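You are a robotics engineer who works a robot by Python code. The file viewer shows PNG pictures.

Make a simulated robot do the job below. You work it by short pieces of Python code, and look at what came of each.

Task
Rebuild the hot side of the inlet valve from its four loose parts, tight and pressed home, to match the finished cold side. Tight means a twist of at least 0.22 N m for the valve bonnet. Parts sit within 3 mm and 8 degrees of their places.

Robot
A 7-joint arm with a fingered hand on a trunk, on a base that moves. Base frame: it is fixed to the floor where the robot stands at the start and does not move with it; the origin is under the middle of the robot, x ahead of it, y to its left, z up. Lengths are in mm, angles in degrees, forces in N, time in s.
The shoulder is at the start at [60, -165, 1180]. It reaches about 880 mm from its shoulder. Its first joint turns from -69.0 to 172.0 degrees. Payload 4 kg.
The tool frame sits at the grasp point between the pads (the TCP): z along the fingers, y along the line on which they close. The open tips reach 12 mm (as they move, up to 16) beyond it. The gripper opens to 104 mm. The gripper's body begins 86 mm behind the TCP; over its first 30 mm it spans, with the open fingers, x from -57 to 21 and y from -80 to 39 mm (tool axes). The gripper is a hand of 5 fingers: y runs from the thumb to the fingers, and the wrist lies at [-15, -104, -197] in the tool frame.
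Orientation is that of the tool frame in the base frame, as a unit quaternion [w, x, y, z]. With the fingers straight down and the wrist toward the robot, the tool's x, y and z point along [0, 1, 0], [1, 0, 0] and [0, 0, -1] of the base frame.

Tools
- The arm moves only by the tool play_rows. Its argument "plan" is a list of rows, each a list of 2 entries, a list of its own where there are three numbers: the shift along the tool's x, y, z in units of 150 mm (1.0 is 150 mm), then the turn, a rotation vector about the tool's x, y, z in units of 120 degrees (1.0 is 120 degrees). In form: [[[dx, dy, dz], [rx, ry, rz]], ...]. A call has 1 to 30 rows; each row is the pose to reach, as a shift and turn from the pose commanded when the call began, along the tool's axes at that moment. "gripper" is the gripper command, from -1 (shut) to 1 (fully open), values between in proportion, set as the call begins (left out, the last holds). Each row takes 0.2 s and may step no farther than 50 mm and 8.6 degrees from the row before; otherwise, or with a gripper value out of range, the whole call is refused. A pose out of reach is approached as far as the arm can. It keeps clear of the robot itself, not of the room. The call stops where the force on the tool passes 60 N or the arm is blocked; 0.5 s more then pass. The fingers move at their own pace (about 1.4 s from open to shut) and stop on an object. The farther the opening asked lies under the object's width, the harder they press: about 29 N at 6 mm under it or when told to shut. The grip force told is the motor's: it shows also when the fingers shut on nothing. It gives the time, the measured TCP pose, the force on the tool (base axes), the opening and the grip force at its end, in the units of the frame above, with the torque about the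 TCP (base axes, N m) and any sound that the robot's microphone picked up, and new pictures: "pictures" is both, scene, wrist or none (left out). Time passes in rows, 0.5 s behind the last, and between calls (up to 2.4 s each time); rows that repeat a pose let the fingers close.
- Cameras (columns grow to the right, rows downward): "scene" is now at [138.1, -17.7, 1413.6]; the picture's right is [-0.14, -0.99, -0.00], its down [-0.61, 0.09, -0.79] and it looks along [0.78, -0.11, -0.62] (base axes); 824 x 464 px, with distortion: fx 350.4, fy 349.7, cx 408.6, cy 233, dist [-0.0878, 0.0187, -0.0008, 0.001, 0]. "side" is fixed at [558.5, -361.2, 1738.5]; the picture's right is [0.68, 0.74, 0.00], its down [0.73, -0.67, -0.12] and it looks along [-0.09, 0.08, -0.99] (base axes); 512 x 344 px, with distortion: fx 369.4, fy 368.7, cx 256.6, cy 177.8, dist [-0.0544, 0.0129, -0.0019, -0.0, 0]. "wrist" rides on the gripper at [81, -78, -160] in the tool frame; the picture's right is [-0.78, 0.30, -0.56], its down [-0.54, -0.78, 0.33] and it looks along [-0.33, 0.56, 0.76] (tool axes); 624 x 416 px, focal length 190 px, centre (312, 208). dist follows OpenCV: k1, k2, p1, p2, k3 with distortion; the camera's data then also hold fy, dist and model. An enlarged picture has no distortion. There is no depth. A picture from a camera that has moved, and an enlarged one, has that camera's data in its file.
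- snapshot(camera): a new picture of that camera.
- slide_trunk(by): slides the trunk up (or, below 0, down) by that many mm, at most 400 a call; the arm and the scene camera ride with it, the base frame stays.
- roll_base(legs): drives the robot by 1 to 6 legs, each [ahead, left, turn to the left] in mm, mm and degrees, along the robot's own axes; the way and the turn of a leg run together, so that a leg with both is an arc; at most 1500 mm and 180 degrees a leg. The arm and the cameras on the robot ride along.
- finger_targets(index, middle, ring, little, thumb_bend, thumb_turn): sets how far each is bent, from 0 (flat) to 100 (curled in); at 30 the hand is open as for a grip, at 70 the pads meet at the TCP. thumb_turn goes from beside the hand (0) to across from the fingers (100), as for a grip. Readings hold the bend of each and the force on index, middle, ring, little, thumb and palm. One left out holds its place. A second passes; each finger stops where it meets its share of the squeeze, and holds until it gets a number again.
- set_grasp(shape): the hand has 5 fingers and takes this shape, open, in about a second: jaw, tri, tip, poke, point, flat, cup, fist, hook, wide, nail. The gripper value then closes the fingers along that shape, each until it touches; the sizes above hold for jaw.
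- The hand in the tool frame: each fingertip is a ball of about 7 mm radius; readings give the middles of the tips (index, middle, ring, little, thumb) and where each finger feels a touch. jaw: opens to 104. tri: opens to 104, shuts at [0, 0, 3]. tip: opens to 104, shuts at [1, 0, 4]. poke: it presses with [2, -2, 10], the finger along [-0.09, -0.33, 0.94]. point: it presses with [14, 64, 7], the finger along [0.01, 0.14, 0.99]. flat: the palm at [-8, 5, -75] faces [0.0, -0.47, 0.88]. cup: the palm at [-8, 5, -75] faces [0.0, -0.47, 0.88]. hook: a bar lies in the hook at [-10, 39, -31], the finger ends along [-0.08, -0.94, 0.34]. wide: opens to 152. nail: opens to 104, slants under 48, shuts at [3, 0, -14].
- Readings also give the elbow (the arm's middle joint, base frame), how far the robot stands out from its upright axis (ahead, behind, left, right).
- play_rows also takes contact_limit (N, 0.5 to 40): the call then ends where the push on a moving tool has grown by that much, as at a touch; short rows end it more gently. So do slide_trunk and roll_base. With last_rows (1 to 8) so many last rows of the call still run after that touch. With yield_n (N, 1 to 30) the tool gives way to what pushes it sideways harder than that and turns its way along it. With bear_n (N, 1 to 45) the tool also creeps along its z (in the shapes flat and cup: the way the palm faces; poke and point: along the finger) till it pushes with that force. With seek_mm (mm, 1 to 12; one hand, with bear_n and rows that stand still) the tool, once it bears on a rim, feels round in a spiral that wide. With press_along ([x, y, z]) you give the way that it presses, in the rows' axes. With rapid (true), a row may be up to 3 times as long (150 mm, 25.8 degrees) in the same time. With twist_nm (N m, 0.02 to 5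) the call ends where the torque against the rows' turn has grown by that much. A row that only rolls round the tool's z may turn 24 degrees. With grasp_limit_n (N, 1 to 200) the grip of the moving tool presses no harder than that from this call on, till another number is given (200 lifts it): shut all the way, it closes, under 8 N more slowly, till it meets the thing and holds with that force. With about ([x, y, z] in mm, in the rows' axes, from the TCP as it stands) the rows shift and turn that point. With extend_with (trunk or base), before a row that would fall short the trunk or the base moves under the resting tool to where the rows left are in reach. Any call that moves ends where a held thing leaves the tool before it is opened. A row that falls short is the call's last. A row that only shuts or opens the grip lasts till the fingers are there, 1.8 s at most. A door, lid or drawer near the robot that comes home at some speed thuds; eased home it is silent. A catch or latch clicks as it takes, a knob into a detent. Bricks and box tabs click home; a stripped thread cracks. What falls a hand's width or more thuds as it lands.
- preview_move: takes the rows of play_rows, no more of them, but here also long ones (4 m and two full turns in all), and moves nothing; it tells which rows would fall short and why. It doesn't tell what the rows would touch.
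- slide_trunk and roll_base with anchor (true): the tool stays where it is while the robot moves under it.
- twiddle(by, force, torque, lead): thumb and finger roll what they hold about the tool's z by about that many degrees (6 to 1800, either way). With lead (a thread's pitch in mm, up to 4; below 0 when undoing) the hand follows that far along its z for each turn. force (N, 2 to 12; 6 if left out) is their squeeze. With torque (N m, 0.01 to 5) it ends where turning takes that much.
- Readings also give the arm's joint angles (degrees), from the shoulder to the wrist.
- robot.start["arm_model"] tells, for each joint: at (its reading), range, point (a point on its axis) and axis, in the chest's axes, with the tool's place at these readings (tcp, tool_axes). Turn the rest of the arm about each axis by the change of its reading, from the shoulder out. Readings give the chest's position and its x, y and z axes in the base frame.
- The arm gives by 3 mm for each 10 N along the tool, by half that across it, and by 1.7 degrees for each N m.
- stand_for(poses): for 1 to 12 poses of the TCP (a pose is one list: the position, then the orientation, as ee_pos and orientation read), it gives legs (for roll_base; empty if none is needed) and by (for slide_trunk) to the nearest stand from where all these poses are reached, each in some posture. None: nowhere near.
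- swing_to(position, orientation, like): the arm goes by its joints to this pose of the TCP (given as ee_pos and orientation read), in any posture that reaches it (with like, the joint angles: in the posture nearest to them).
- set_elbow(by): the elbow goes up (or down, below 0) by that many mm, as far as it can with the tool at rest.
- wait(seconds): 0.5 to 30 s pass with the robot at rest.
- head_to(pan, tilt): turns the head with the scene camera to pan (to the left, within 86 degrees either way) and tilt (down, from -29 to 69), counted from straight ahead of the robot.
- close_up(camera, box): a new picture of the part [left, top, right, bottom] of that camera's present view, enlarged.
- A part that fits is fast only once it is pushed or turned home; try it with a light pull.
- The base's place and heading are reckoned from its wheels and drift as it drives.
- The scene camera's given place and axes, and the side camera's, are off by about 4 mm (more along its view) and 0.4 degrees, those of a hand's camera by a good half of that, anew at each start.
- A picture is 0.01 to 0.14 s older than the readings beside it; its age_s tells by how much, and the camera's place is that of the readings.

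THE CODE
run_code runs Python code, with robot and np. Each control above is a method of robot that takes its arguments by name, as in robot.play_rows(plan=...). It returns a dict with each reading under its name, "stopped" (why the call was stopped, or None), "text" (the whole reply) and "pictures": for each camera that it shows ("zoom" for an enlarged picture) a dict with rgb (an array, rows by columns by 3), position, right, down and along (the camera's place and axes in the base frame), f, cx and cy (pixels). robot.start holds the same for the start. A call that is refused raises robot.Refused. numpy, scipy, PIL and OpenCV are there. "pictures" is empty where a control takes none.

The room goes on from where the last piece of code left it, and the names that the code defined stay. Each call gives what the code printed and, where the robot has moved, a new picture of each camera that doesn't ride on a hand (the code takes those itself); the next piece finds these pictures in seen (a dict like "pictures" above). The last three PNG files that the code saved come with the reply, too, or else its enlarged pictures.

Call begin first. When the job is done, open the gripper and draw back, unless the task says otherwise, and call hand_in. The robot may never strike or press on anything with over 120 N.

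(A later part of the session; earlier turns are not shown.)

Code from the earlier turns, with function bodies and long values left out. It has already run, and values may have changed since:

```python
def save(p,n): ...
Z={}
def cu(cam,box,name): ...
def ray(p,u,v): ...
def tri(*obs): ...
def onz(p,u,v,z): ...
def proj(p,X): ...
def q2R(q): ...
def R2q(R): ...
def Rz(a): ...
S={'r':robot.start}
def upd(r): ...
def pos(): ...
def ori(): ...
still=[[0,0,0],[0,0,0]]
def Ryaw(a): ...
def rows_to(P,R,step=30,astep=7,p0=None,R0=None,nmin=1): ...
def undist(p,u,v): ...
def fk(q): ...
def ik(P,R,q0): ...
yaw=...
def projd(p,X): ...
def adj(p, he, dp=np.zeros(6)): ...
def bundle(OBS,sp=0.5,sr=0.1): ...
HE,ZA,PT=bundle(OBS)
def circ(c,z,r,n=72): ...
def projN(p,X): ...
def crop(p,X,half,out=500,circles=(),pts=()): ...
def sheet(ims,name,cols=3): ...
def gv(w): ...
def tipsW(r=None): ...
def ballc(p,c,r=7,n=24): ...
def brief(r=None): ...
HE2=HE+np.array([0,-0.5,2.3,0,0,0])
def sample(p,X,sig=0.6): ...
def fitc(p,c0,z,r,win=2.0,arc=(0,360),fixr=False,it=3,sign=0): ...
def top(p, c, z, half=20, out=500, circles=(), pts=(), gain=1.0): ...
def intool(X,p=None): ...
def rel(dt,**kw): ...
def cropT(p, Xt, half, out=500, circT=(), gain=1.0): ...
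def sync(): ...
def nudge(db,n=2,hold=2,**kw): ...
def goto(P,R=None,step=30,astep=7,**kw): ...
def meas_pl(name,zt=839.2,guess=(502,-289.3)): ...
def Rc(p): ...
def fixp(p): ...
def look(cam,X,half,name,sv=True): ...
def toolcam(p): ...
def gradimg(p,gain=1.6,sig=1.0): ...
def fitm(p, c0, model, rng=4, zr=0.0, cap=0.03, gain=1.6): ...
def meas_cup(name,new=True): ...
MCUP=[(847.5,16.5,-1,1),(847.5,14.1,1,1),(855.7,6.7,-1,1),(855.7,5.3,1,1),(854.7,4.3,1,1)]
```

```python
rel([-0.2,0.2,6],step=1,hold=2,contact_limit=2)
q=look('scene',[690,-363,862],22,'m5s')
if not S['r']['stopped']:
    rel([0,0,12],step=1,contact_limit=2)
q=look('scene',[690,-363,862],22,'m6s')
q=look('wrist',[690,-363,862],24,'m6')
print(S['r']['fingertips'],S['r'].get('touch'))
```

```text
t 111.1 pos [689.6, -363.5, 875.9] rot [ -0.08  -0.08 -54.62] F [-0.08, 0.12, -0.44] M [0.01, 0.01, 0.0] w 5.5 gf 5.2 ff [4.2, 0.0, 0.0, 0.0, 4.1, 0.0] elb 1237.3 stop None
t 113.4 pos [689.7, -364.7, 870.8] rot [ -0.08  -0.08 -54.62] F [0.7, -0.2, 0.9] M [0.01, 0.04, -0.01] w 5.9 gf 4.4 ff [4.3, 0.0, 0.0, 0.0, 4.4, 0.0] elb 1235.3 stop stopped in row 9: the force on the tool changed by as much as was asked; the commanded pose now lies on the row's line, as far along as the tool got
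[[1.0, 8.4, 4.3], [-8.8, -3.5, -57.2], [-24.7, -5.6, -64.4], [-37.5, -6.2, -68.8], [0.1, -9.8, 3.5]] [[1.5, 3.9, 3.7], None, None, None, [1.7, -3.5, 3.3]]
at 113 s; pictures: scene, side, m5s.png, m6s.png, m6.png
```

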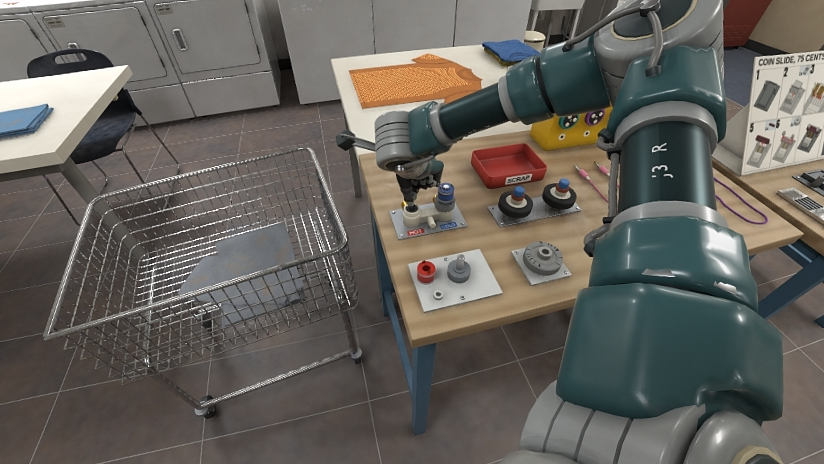

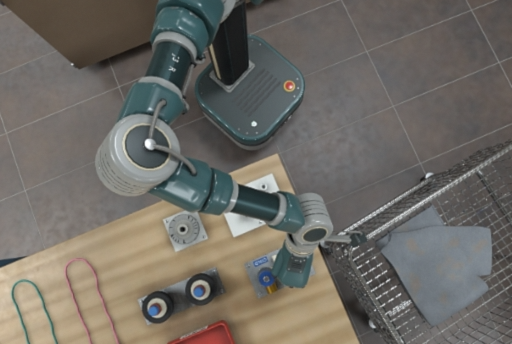

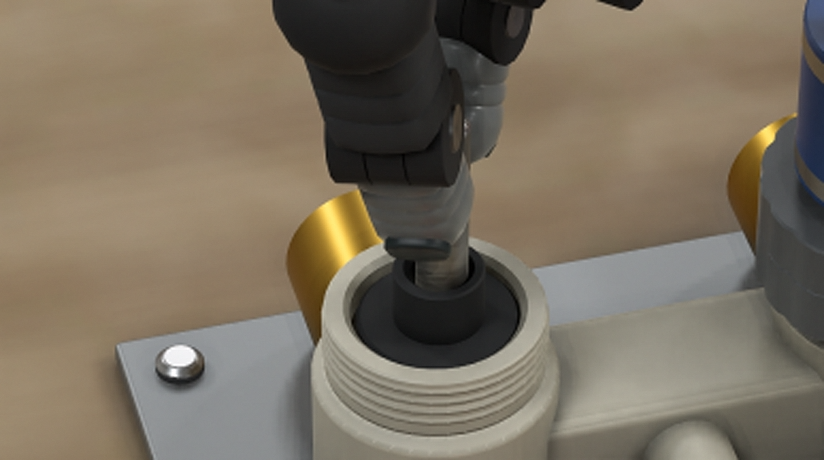

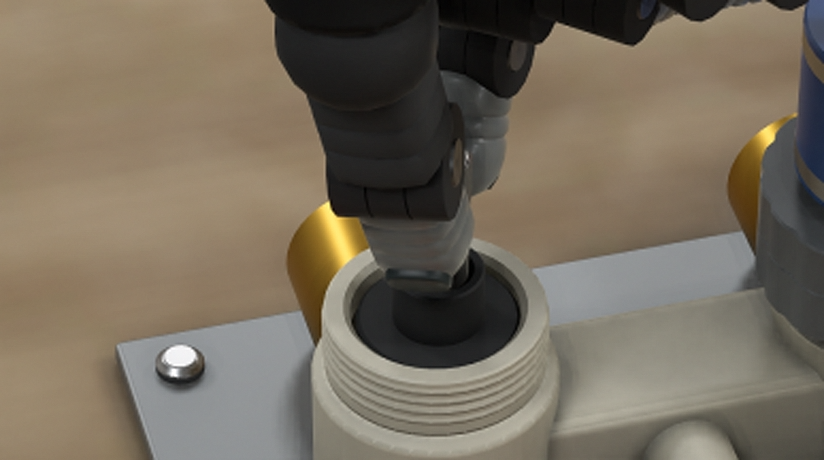

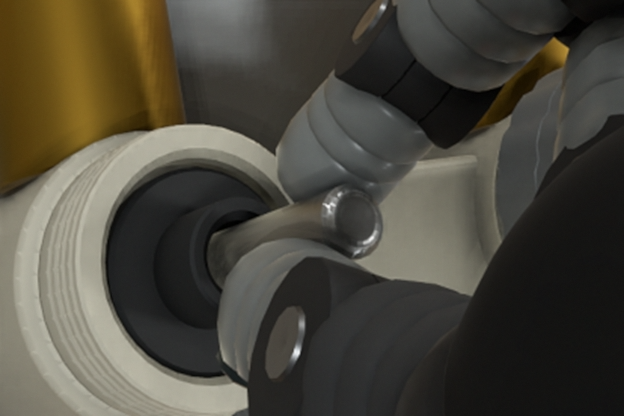

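```python
r=nudge([0.2,0.3,-1.5],hold=3)
r=nudge([0,0,1.2],hold=2)
r=upd(robot.play_rows(plan=[still]*5,gripper=gv(24))); brief(); sync()
rel([0,0,-32],step=6,hold=2)
q=look('scene',[690,-363,860],28,'m7s')
q=look('wrist',[690,-363,860],28,'m7'); x=adj(q,HE2)
c,s=fitm(x,[690,-363.3],MCUP); print(c,s)
for zt in [874,875,876]: print(fitc(x,c,zt-1.2,3.8,win=1.2,fixr=True))
```

```text
t 114.5 pos [690.3, -365.0, 870.4] rot [  0.    -0.17 -54.62] F [-0.33, 0.46, 3.29] M [-0.02, 0.0, -0.01] w 5.9 gf 5.3 ff [4.3, 0.0, 0.0, 0.1, 4.9, 0.1] elb 1236.7 stop None
t 115.4 pos [688.8, -364.2, 870.9] rot [ -0.08  -0.08 -54.62] F [0.04, -0.01, 1.18] M [0.04, 0.0, 0.0] w 5.9 gf 4.9 ff [4.5, 0.0, 0.0, 0.0, 4.4, 0.1] elb 1240.5 stop None
t 117.6 pos [688.8, -364.2, 870.7] rot [ -0.08  -0.08 -54.62] F [-0.07, -0.06, 0.2] M [-0.03, 0.0, -0.01] w 24.3 gf 0.1 ff [0.0, 0.0, 0.0, 0.0, 0.1, 0.1] elb 1240.5 stop None
t 119.3 pos [690.1, -363.1, 902.7] rot [ -0.08  -0.08 -54.62] F [-0.18, -0.46, 0.28] M [0.01, 0.05, -0.02] w 24.3 gf 0.1 ff [0.1, 0.0, 0.1, 0.1, 0.1, 0.0] elb 1249.1 stop None
[ 691.32 -361.73] 0.47128828199793277
(array([ 690.48, -362.52,  872.8 ]), 3.8, 0.3888888888888889)
(array([ 690.53, -361.82,  873.8 ]), 3.8, 0.34444444444444444)
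(array([ 689.95, -363.15,  874.8 ]), 3.8, 0.43333333333333335)
at 119 s; pictures: scene, side, m7s.png, m7.png
```

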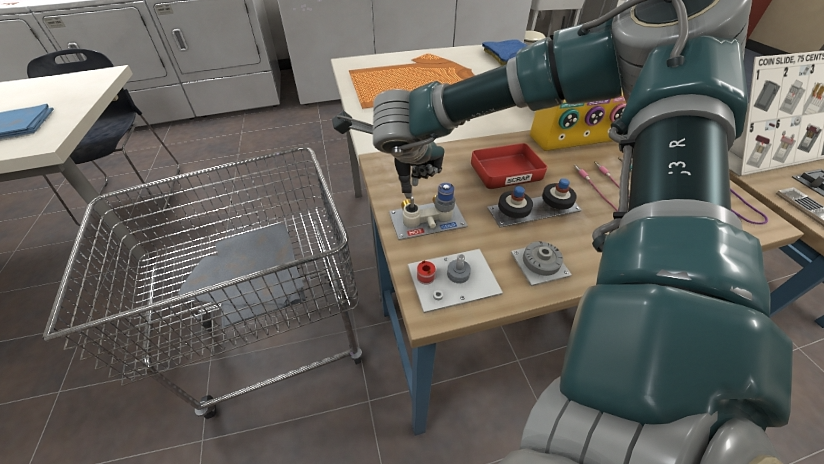

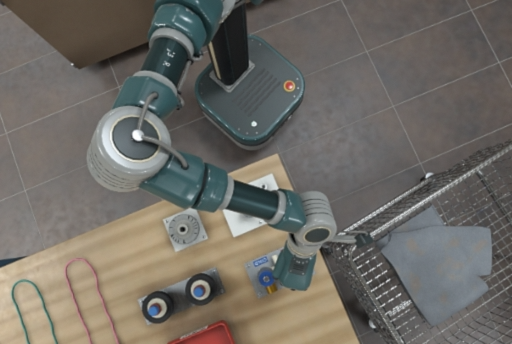

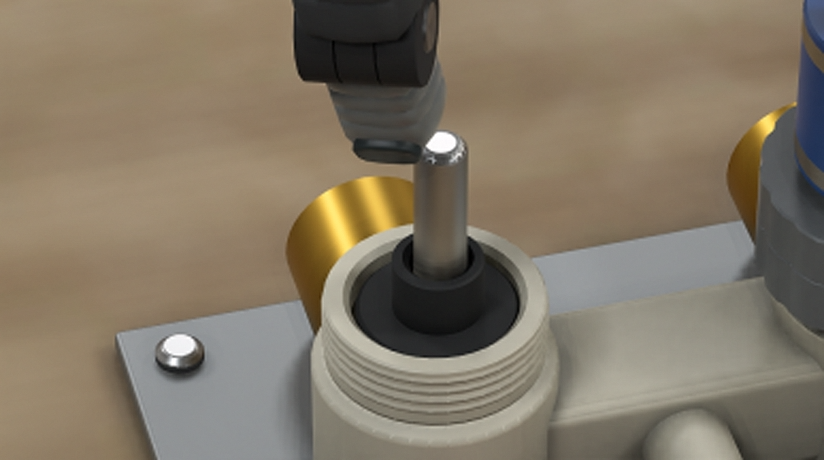

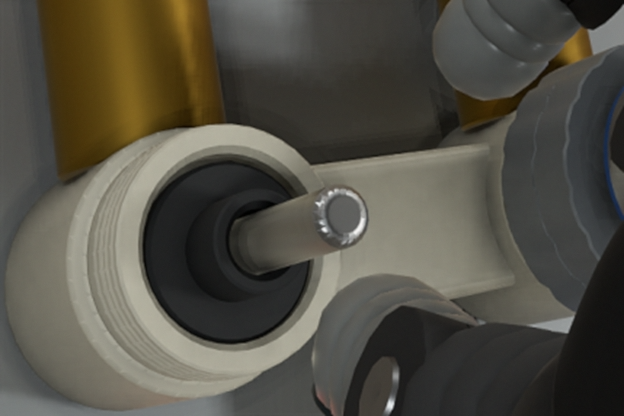

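```python
b=PT['bo'];cd=PT['cd'];co=PT['co']
def C(c,z,r,n=48): return circ(c,z+2.3,r,n)
cs=[C(b,807,21),C(b,822,21),C(b,825,11),C(b,858,6,24)]
cc=[C(co,835.8,16),C(co,835.8,6.8,24),C(co,807,16)]
cv=[C(cd,838,21),C(cd,853,21),C(cd,856,16),C(cd,885,16),C(cd,889.3,6,24)]
sheet([crop(ZA[v],b-[0,0,30],35,600,circles=cs) for v in ['p1','p3']]+[crop(ZA[v],co-[0,0,12],28,600,circles=cc) for v in ['p1','p3']],'a.png',2)
sheet([crop(ZA[v],cd-[0,0,28],40,700,circles=cv) for v in ['v1','v2']],'b.png',2)
```

```text
at 119 s; pictures: a.png, b.png
```

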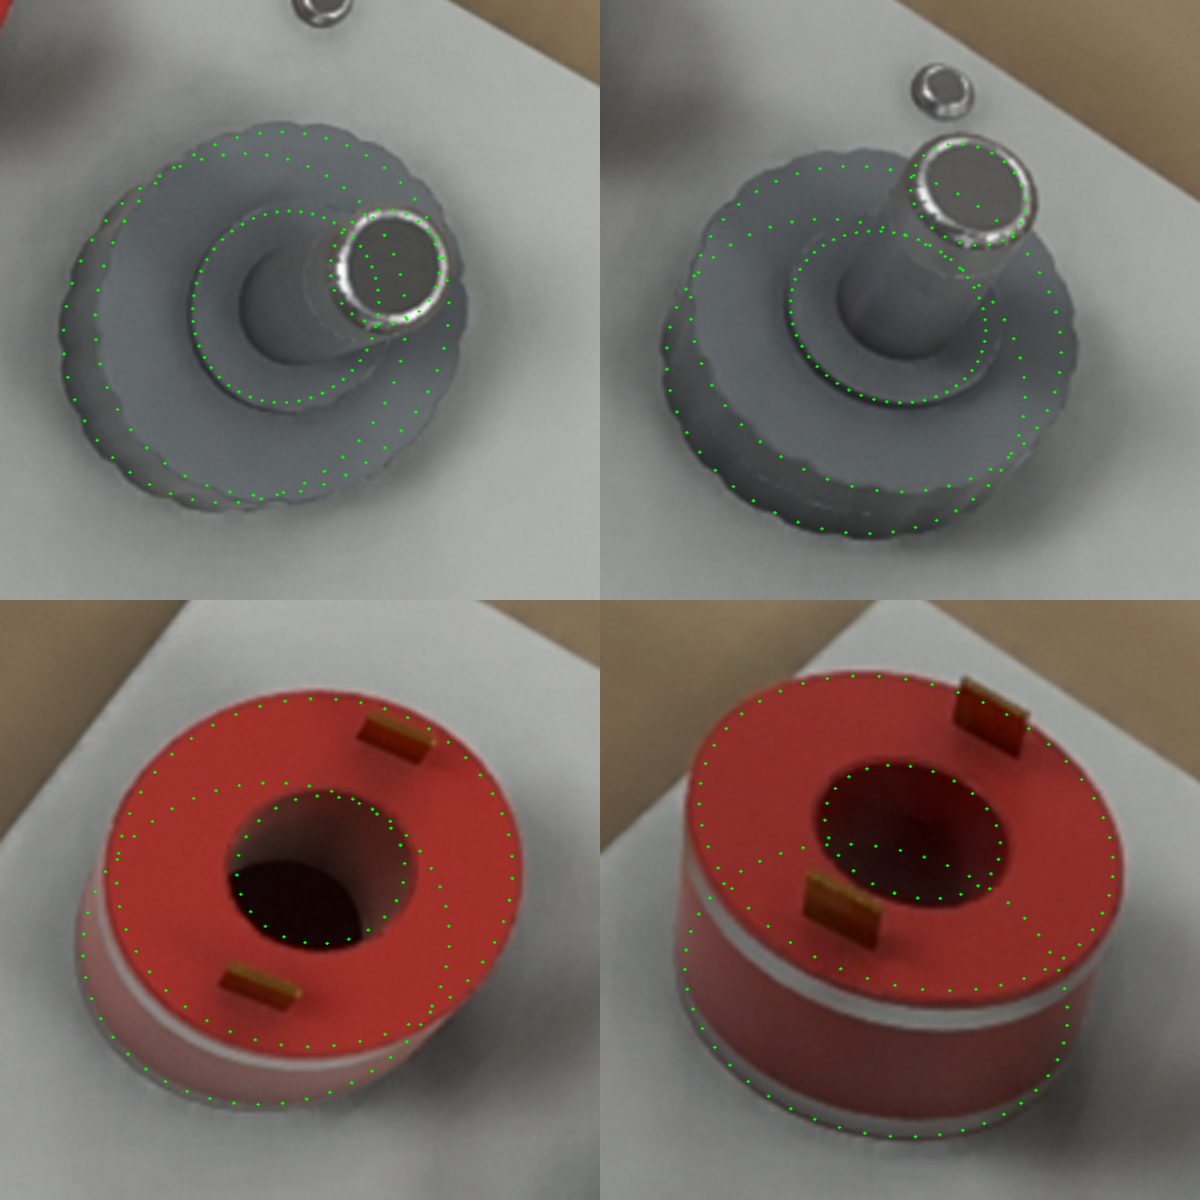

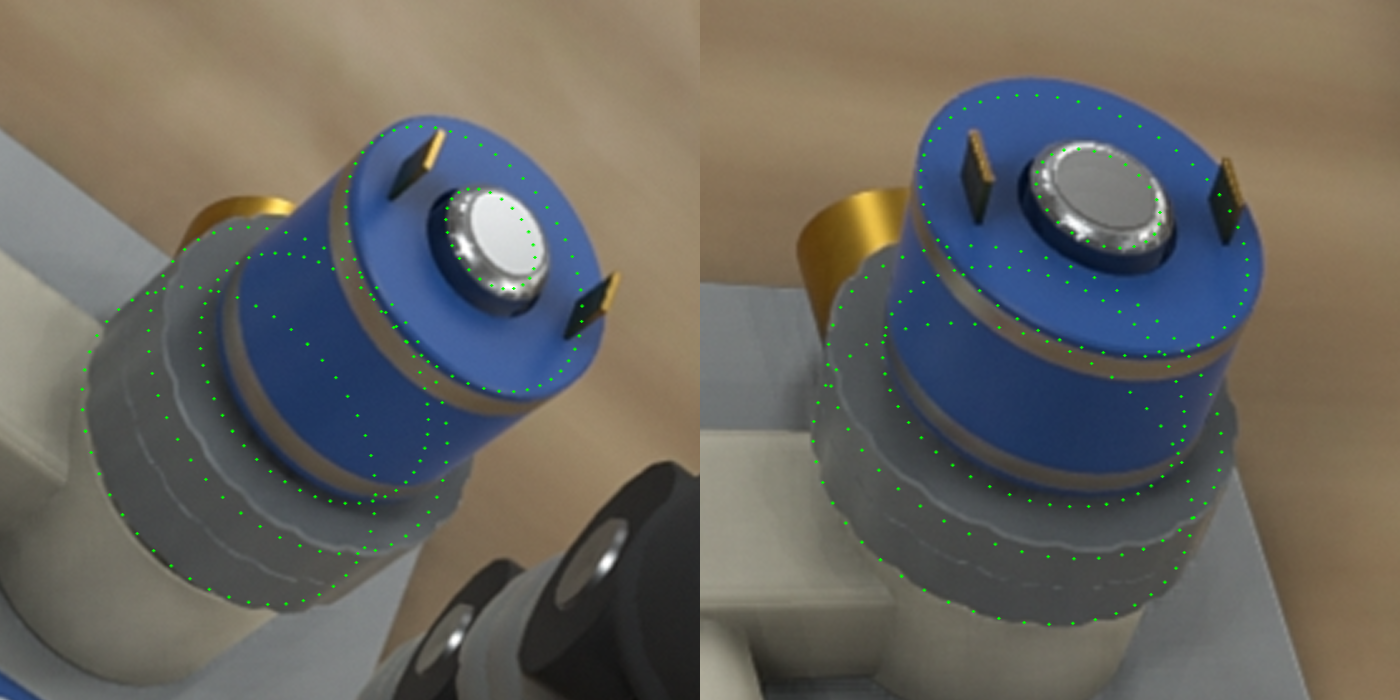

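```python
goto([690,-363,935],Ryaw(-55))
goto([560,-355,925],Ryaw(-15))
r=upd(robot.set_grasp(shape='tri'))
goto([560,-355,925],Ryaw(-15),gripper=gv(60),hold=4)
goto([520.5,-352.5,880],Ryaw(-15),step=15)
goto([520.5,-352.5,845],Ryaw(-15),step=12,hold=2)
print(S['r']['fingertips'],S['r']['joint angles'])
q=look('wrist',[521,-353,832],42,'n1',sv=False); x=adj(q,HE2)
c1=fitc(x,[520.5,-352.5],859.6,5.0,win=1.5); print(c1,intool(c1[0],x))
c2=fitc(x,[520.5,-352.5],824.5,21.7,win=2.5); print(c2,intool(c2[0],x))
c3=fitc(x,[520.5,-352.5],827.5,11.5,win=1.5); print(c3,intool(c3[0],x))
sheet([crop(x,[521,-353,832],42,700,circles=[circ(c[0],c[0][2],c[1]) for c in (c1,c2,c3)]+[circ(c2[0],807,c2[1])]),top(x,c2[0],824.5,30,700,circles=[(c2[0],c2[1])])],'a.png',2)
```

```text
t 120.1 pos [689.4, -362.0, 933.6] rot [  0.     0.17 -55.09] F [0.0, 0.1, -0.1] M [0.0, 0.0, 0.01] w 24.3 gf 0.0 ff [0.1, 0.1, 0.1, 0.0, 0.0, 0.1] elb 1256.1 stop None
t 121.9 pos [562.5, -354.3, 922.1] rot [ -0.33  -0.16 -15.11] F [0.3, -0.8, 0.4] M [0.0, 0.02, 0.01] w 24.3 gf 0.0 ff [0.1, 0.0, 0.0, 0.0, 0.0, 0.1] elb 1009.6 stop None
t 124.8 pos [562.6, -354.4, 922.1] rot [ -0.24  -0.08 -15.27] F [-0.08, -0.09, -0.03] M [0.0, 0.03, -0.02] w 59.8 gf 0.0 ff [0.0, 0.1, 0.0, 0.1, 0.0, 0.0] elb 1012.0 stop None
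t 126.0 pos [519.0, -350.2, 879.8] rot [ -0.16  -0.16 -15.27] F [-1.2, -0.5, -0.2] M [0.01, 0.01, -0.01] w 59.8 gf 0.0 ff [0.1, 0.1, 0.0, 0.0, 0.0, 0.0] elb 964.9 stop None
t 127.1 pos [521.0, -350.4, 842.8] rot [ -0.24  -0.08 -15.27] F [0.34, -0.1, -0.05] M [0.02, 0.03, -0.01] w 59.8 gf 0.0 ff [0.0, 0.1, 0.1, 0.0, 0.1, 0.1] elb 955.7 stop None
[[9.4, 37.8, 4.2], [-8.9, 37.6, 4.3], [-25.7, -6.8, -54.8], [-37.6, -8.1, -62.4], [-0.6, -37.5, 2.7]] [-32.0, 54.1, 33.5, 132.9, -138.6, 77.9, -141.8]
(array([ 520.14, -353.43,  859.6 ]), np.float64(5.669501629176529), 0.6666666666666666) [ -3.33   0.91 -14.93]
(array([ 519.78, -352.76,  824.5 ]), np.float64(22.142922539481543), 0.5888888888888889) [-2.69  0.37 20.17]
(array([ 519.74, -352.71,  827.5 ]), np.float64(12.097119150769672), 0.7444444444444445) [-2.67  0.32 17.17]
at 127 s; pictures: scene, side, a.png
```

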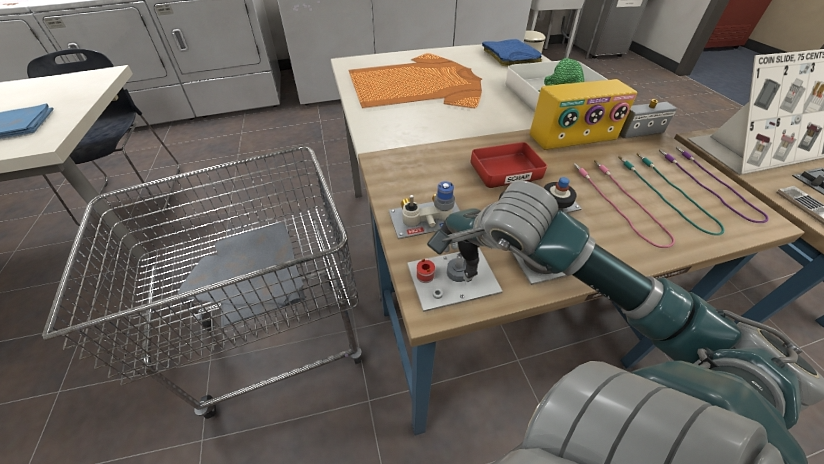

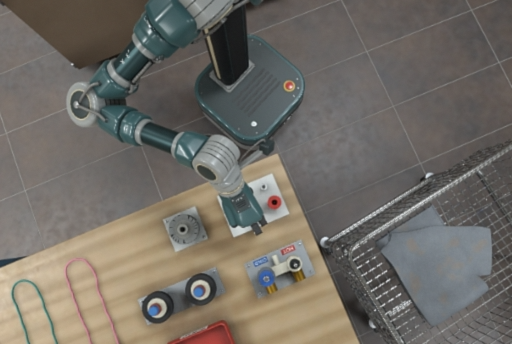

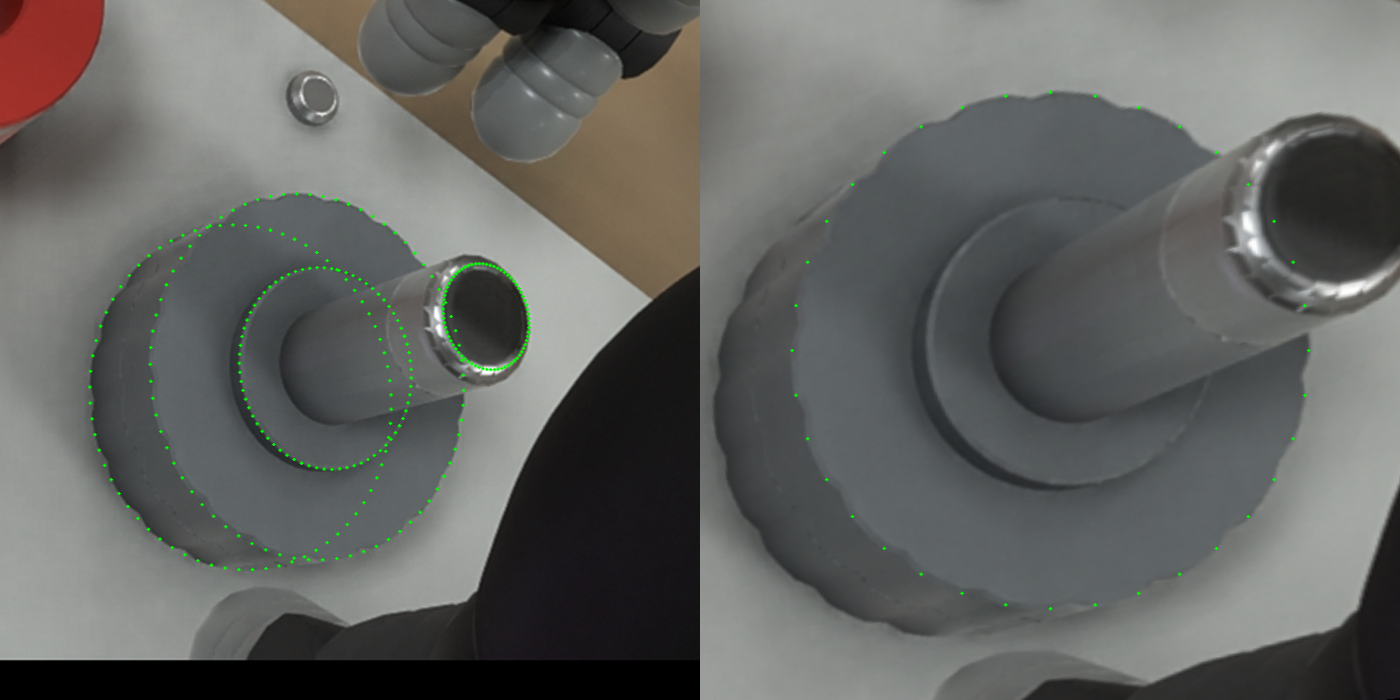

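```python
rel([-2.4,-0.3,10],step=5,hold=1)
rel([0,0,12],step=4,hold=2,contact_limit=3)
def meas_bo(name,c0,zb,new=True):
    # zb: world height of the bonnet's bottom
    q=look('wrist',[c0[0],c0[1],zb+25],42,name,sv=False) if new else Z[name]
    x=adj(q,HE2)
    M=[(zb+52.6,5.3,1,1),(zb+17.5,22.1,0,1),(zb+20.5,12.1,0,1),(zb,22.1,0,1,(yaw()+90,yaw()+190))]
    c,s=fitm(x,c0,M,rng=3); print('bonnet',c,round(s,2),'bottom in tool',intool([*c,zb],x),'tcp',x['tcp'])
    sheet([crop(x,[*c,zb+25],42,800,circles=[circ(c,m[0],m[1],48) for m in M])],name+'.png',1)
    return intool([*c,zb],x)
def yaw(): R=ori(); return np.degrees(np.arctan2(R[1,1],R[0,1]))
e=meas_bo('n2',[520,-352.8],807)
```

```text
t 128.1 pos [520.4, -352.5, 835.1] rot [ -0.16   0.   -15.27] F [0.0, -0.8, 0.5] M [0.0, 0.0, 0.0] w 59.8 gf 0.0 ff [0.1, 0.0, 0.0, 0.1, 0.0, 0.0] elb 954.4 stop None
t 129.3 pos [518.9, -353.7, 822.3] rot [ -0.16   0.   -15.27] F [0.42, -0.01, -0.11] M [-0.02, 0.0, -0.03] w 59.8 gf 0.0 ff [0.1, 0.0, 0.1, 0.0, 0.0, 0.0] elb 950.2 stop None
bonnet [ 519.02 -353.5 ] 0.79 bottom in tool [ 0.1   0.59 15.57] tcp [ 518.44 -353.42  822.57]
at 129 s; pictures: scene, side, n2.png
```

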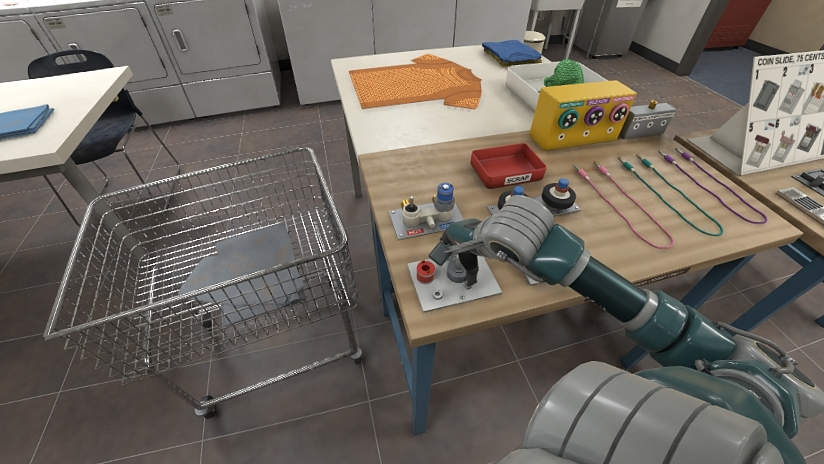

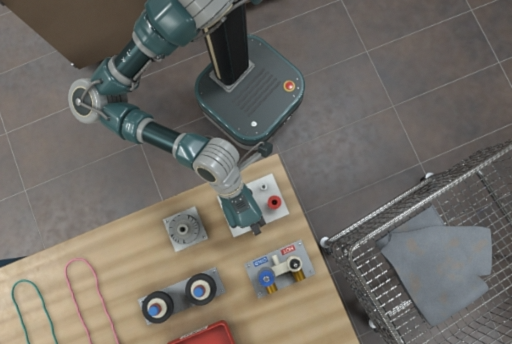

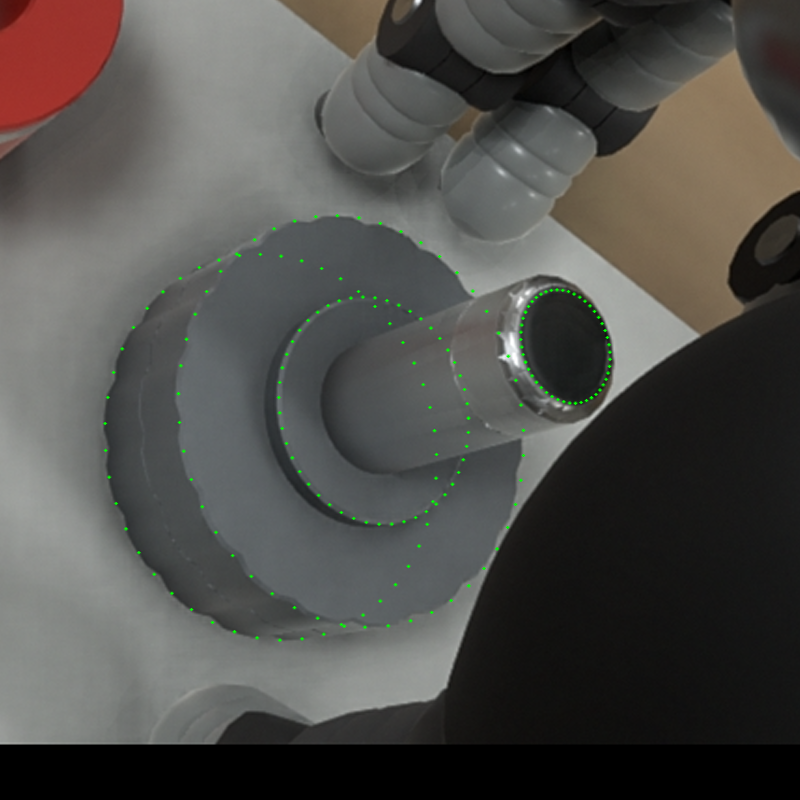

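```python
rel([0,0,1.8],hold=2)
r=upd(robot.play_rows(plan=[still]*8,gripper=-1,grasp_limit_n=12)); brief(); print(r['fingertips'],r.get('touch'))
e=meas_bo('n3',[519,-353.5],807)
rel([0,0,-25],step=5,hold=2); print(S['r']['fingertips'],S['r'].get('touch'))
q=look('wrist',pos()+[0,0,11],42,'n4',sv=False)
def fit_held(name,zb,c0=(0,0.6)):
    t=toolcam(Z[name])
    a,s1=fitm(t,c0,[(zb-52.6,5.3,1,1)],rng=2.5)
    b,s2=fitm(t,c0,[(zb-17.5,22.1,0,1),(zb-20.5,12.1,0,1)],rng=2)
    c,s3=fitm(t,c0,[(zb,22.1,0,1,(-110,20))],rng=2)
    print(name,'top',a,round(s1,2),'shoulder',b,round(s2,2),'bottom',c,round(s3,2))
    return cropT(t,[0,0,zb-25],42,700,[((*a,zb-52.6),5.3),((*b,zb-17.5),22.1),((*b,zb-20.5),12.1),((*c,zb),22.1)])
zb=e[2]
sheet([fit_held(n,zb) for n in ['n3','n4']],'a.png',2)
q=look('scene',pos()+[0,0,10],40,'n4s')
```

```text
t 130.0 pos [519.0, -352.8, 821.2] rot [ -0.16   0.   -15.27] F [0.08, 0.19, 0.06] M [-0.01, -0.02, 0.01] w 59.8 gf 0.1 ff [0.1, 0.0, 0.1, 0.1, 0.0, 0.0] elb 949.2 stop None
t 133.0 pos [519.1, -352.8, 821.4] rot [ -0.16   0.   -15.27] F [0.09, -0.09, 0.24] M [0.0, -0.01, 0.0] w 35.7 gf 11.7 ff [6.3, 4.6, 0.0, 0.0, 10.7, 0.1] elb 949.2 stop None
[[9.2, 24.5, 3.1], [-8.4, 23.9, 3.5], [-25.0, -4.3, -65.1], [-37.3, -6.8, -69.9], [0.4, -26.6, 2.3]] [[7.8, 20.0, 5.1], [-7.2, 18.6, 4.7], None, None, [0.8, -22.2, 3.4]]
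bonnet [ 519.93 -352.11] 0.7 bottom in tool [ 0.74  0.62 15.38] tcp [ 519.14 -352.64  822.38]
t 134.5 pos [518.0, -355.4, 845.6] rot [ -0.08  -0.08 -15.11] F [-0.32, -0.22, -0.11] M [0.02, 0.0, 0.0] w 35.7 gf 11.8 ff [6.2, 4.5, 0.0, 0.0, 10.6, 0.0] elb 956.8 stop None
[[9.2, 24.5, 3.1], [-8.4, 23.9, 3.5], [-25.0, -4.3, -65.1], [-37.3, -6.8, -69.9], [0.4, -26.6, 2.3]] [[7.5, 20.1, 5.6], [-7.2, 18.8, 5.5], None, None, [1.6, -22.0, 2.5]]
n3 top [0.28 0.91] 0.99 shoulder [0.8  0.52] 0.63 bottom [0.7  0.35] 0.85
n4 top [0.42 1.14] 0.98 shoulder [0.9  0.56] 0.67 bottom [0.72 0.31] 0.85
at 135 s; pictures: scene, side, n3.png, a.png, n4s.png
```

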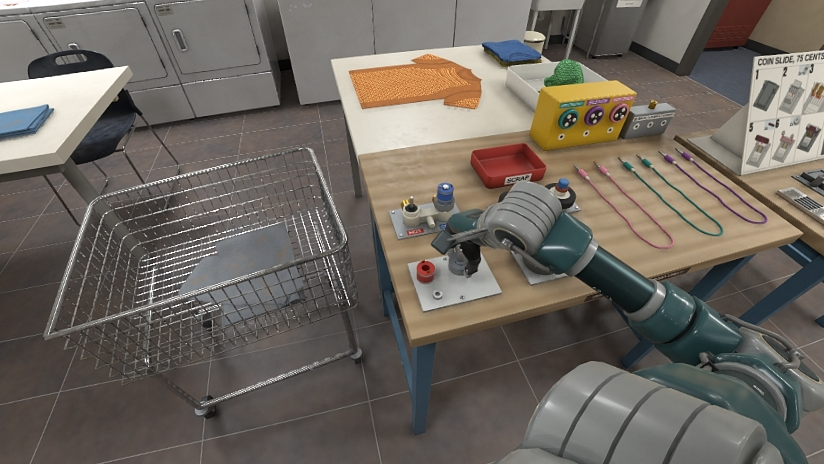

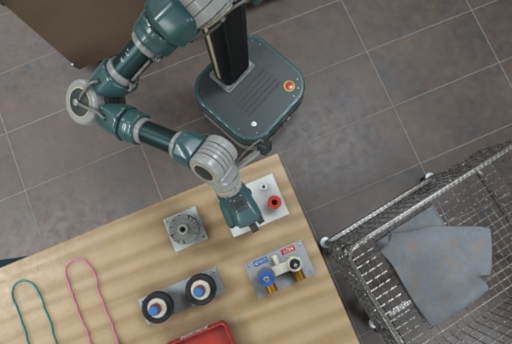

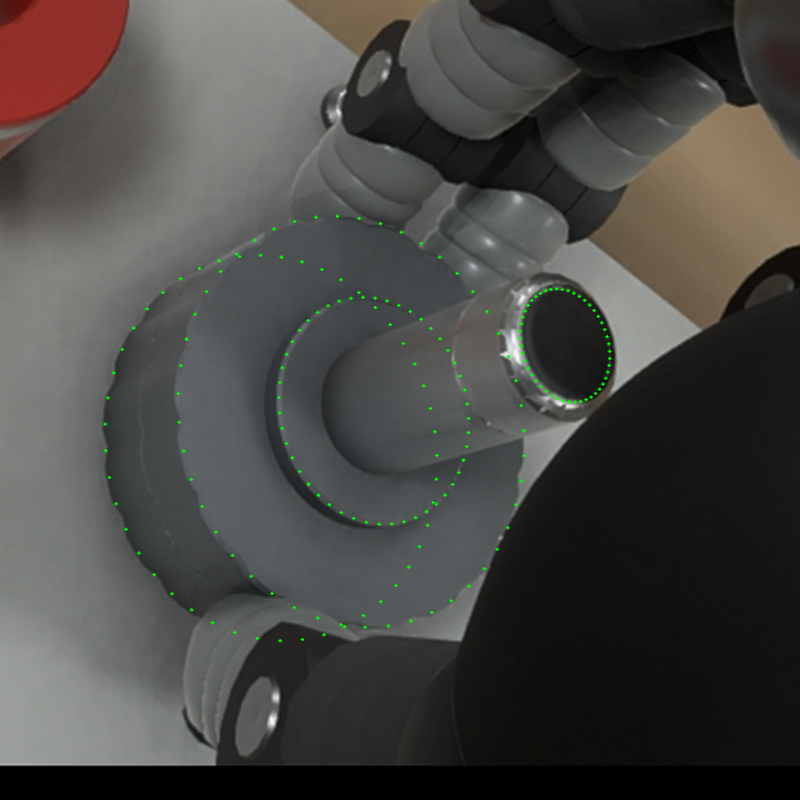

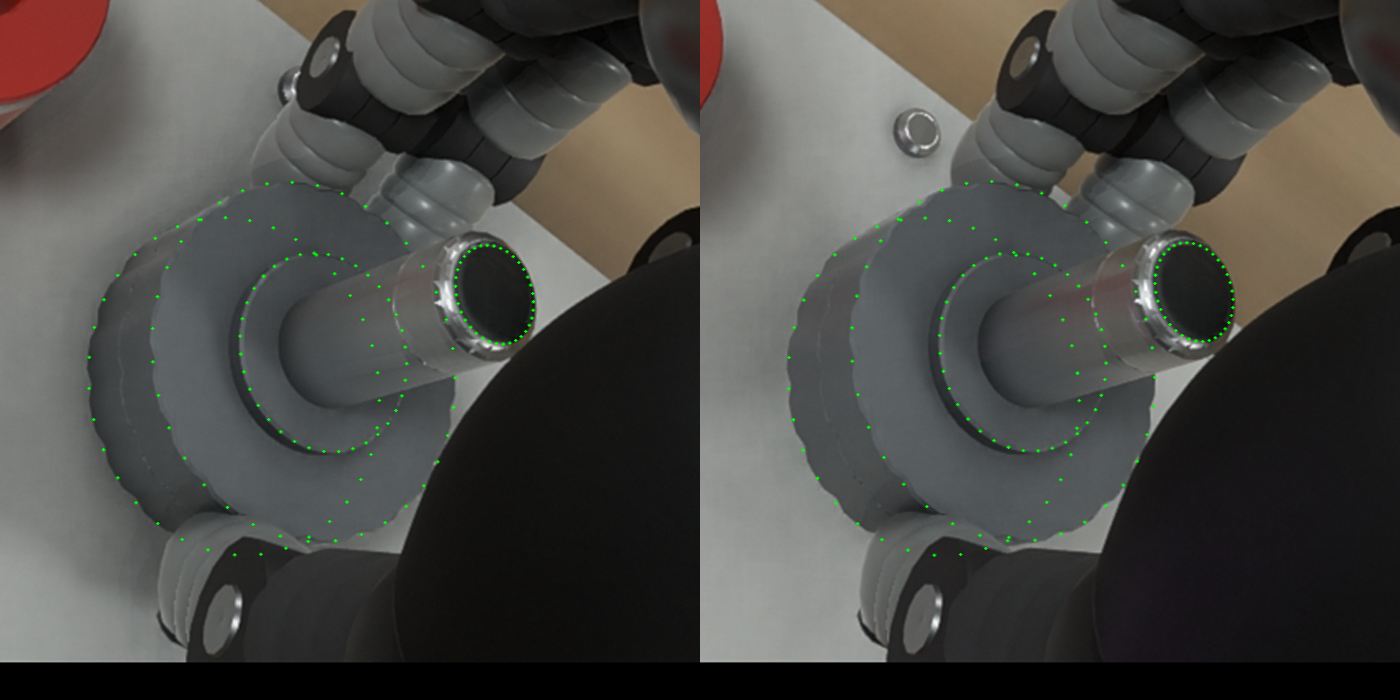

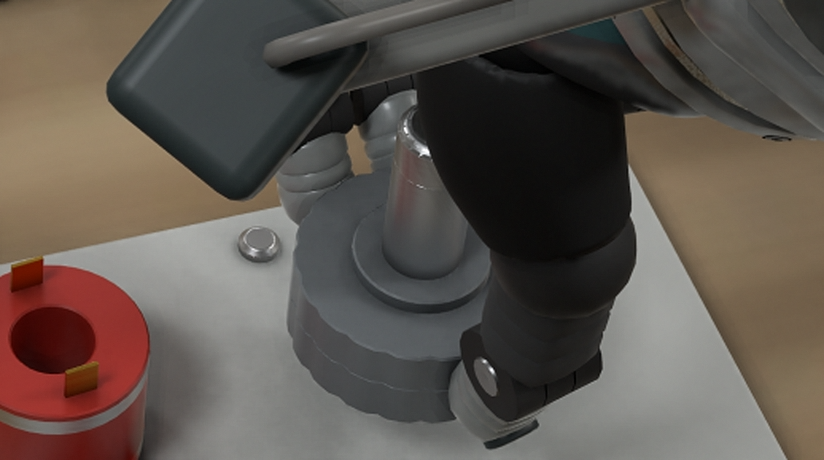

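```python
goto([520,-353,915],Ryaw(-15),step=20)
goto([690,-362.5,915],Ryaw(-15),step=25)
goto([690,-362.5,902],Ryaw(-15),step=7,hold=2)
print(S['r']['joint angles'])
ZB=14.7
def meas_neck(name,new=True,c0=(690.5,-362.5)):
    q=look('wrist',[690,-363,(pos()[2]+850)/2],48,name,sv=False) if new else Z[name]
    x=adj(q,HE2); t=toolcam(q); y=yaw()
    arc=(y+70,y+200)
    M=[(847.5,16.5,0,1,arc),(847.5,14.1,1,1,arc),(837,18.6,0,0.0,arc)]
    c,s=fitm(x,c0,M,rng=3.5); ct=intool([*c,847.5],x); print('neck',c,round(s,2),ct,'tcp',x['tcp'])
    b,s2=fitm(t,(1,0.2),[(ZB-17.5,22.1,0,1),(ZB-20.5,12.1,0,1),(ZB,22.1,0,1,(-110,20))],rng=2); print('bonnet',b,round(s2,2),'offset',ct[:2]-b)
    sheet([cropT(t,[0,0,(ct[2]+ZB)/2-8],45,900,[(intool([*c,m[0]],x),m[1]) for m in M]+[((*b,ZB),22.1)],1.2)],name+'.png',1)
    return ct[:2]-b
e=meas_neck('o1')
q=look('scene',[690,-363,872],40,'o1s')
```

```text
t 135.8 pos [520.1, -351.4, 915.2] rot [ -0.08   0.08 -15.37] F [0.4, 0.4, -0.6] M [0.01, 0.01, 0.05] w 35.6 gf 11.8 ff [6.2, 4.4, 0.0, 0.1, 10.7, 0.1] elb 983.4 stop None
t 137.8 pos [693.2, -364.0, 916.2] rot [ -0.08   0.08 -15.21] F [0.1, 0.1, -0.2] M [-0.01, -0.03, 0.01] w 35.4 gf 11.8 ff [6.1, 4.7, 0.1, 0.0, 10.8, 0.0] elb 1233.5 stop None
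t 138.7 pos [691.9, -362.1, 902.0] rot [  0.     0.   -15.27] F [0.17, -0.14, -0.11] M [0.0, 0.0, 0.0] w 35.4 gf 12.1 ff [6.2, 4.8, 0.1, 0.0, 10.8, 0.1] elb 1227.4 stop None
[-36.6, 113.2, 16.8, 103.3, -112.4, 41.8, -116.2]
neck [ 689.53 -362.53] 0.8 [-0.55 -1.61 54.85] tcp [ 691.24 -362.29  902.35]
bonnet [1.41 0.43] 0.69 offset [-1.96 -2.04]
at 139 s; pictures: scene, side, o1.png, o1s.png
```

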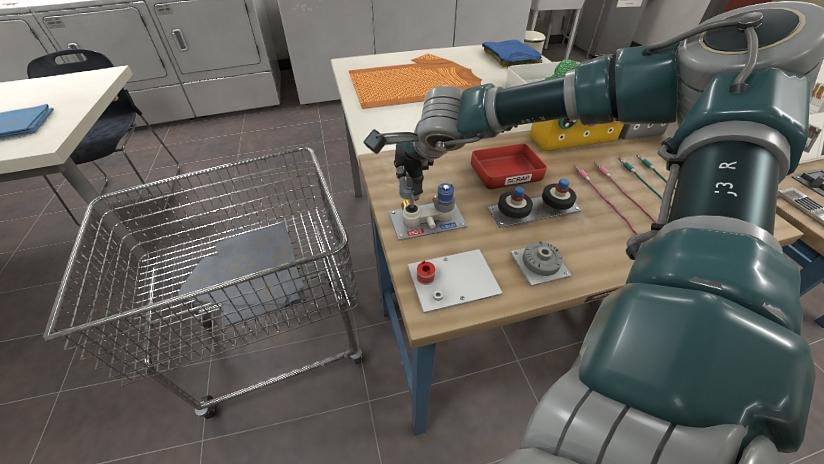

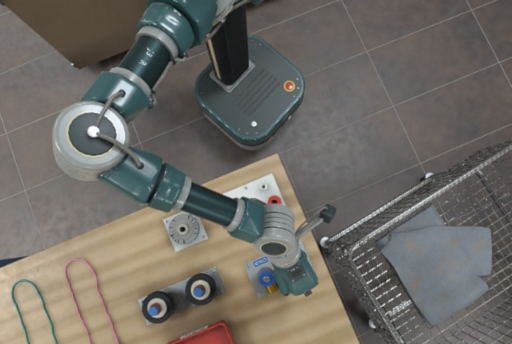

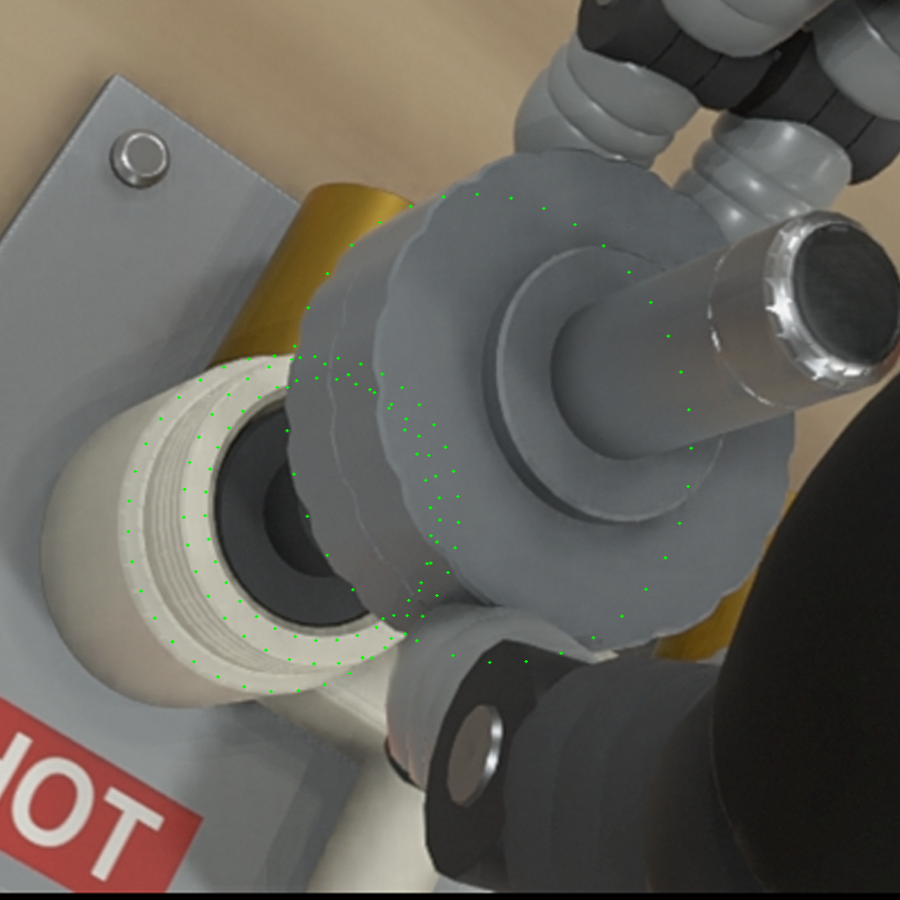

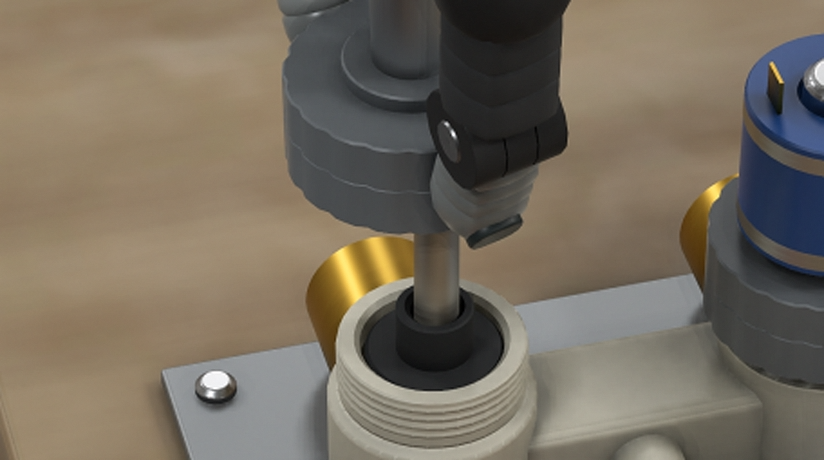

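```python
def scene_off(name,zb,cn=None,new=True):
    q=look('scene',[690,-363,(zb+10+847)/2],38,name,sv=False) if new else Z[name]
    if cn is None:
        cn,s=fitm(q,onz(q,433,335,847.5)[:2],[(847.5,16.5,0,1),(847.5,14.1,1,1)],rng=4); print('neck',cn,s)
    M=[(zb+17.5,22.1,0,1,(30,150)),(zb+20.5,12.1,0,1,(40,150)),(zb,22.1,0,1,(60,160))]
    cb,s=fitm(q,cn,M,rng=5)
    d=np.r_[cn-cb,0]; a=np.array([*cn,847.5])-q['position']; a[2]=0; a/=np.linalg.norm(a); rt=np.array([a[1],-a[0],0])
    print('scene: bonnet',cb,round(s,2),'offset right',round(d@rt,2),'along',round(d@a,2),'tool',(ori().T@d)[:2],'right in tool',(ori().T@rt)[:2])
    sheet([crop(q,[*cn,(zb+10+847)/2],38,800,circles=[circ(cb,m[0],m[1],48) for m in M]+[circ(cn,847.5,16.5,48),circ(cn,847.5,14.1,48)])],name+'.png',1)
    return cn
CN=scene_off('o1s',902.1-ZB,new=False)
rel([e[0]*.8,e[1]*.8,8],step=3,hold=2)
e=meas_neck('o2')
scene_off('o2s',pos()[2]-ZB,CN)
```

```text
neck [ 687.43 -365.45] 0.6426154729876993
scene: bonnet [ 692.47 -365.12] 0.86 offset right 3.2 along -3.92 tool [-1.65 -4.78] right in tool [-0.94 -0.34]
t 139.8 pos [690.2, -363.0, 893.4] rot [ -0.08  -0.08 -15.27] F [0.18, 0.09, -0.35] M [-0.01, 0.0, 0.0] w 35.4 gf 12.3 ff [6.2, 4.9, 0.0, 0.0, 10.9, 0.0] elb 1225.6 stop None
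neck [ 689.55 -362.29] 0.66 [ 0.45  0.15 46.71] tcp [ 689.29 -362.61  894.21]
bonnet [1.39 0.37] 0.69 offset [-0.94 -0.23]
scene: bonnet [ 691.   -365.48] 0.89 offset right 2.05 along -2.93 tool [-0.91 -3.46] right in tool [-0.94 -0.34]
at 140 s; pictures: scene, side, o1s.png, o2.png, o2s.png
```

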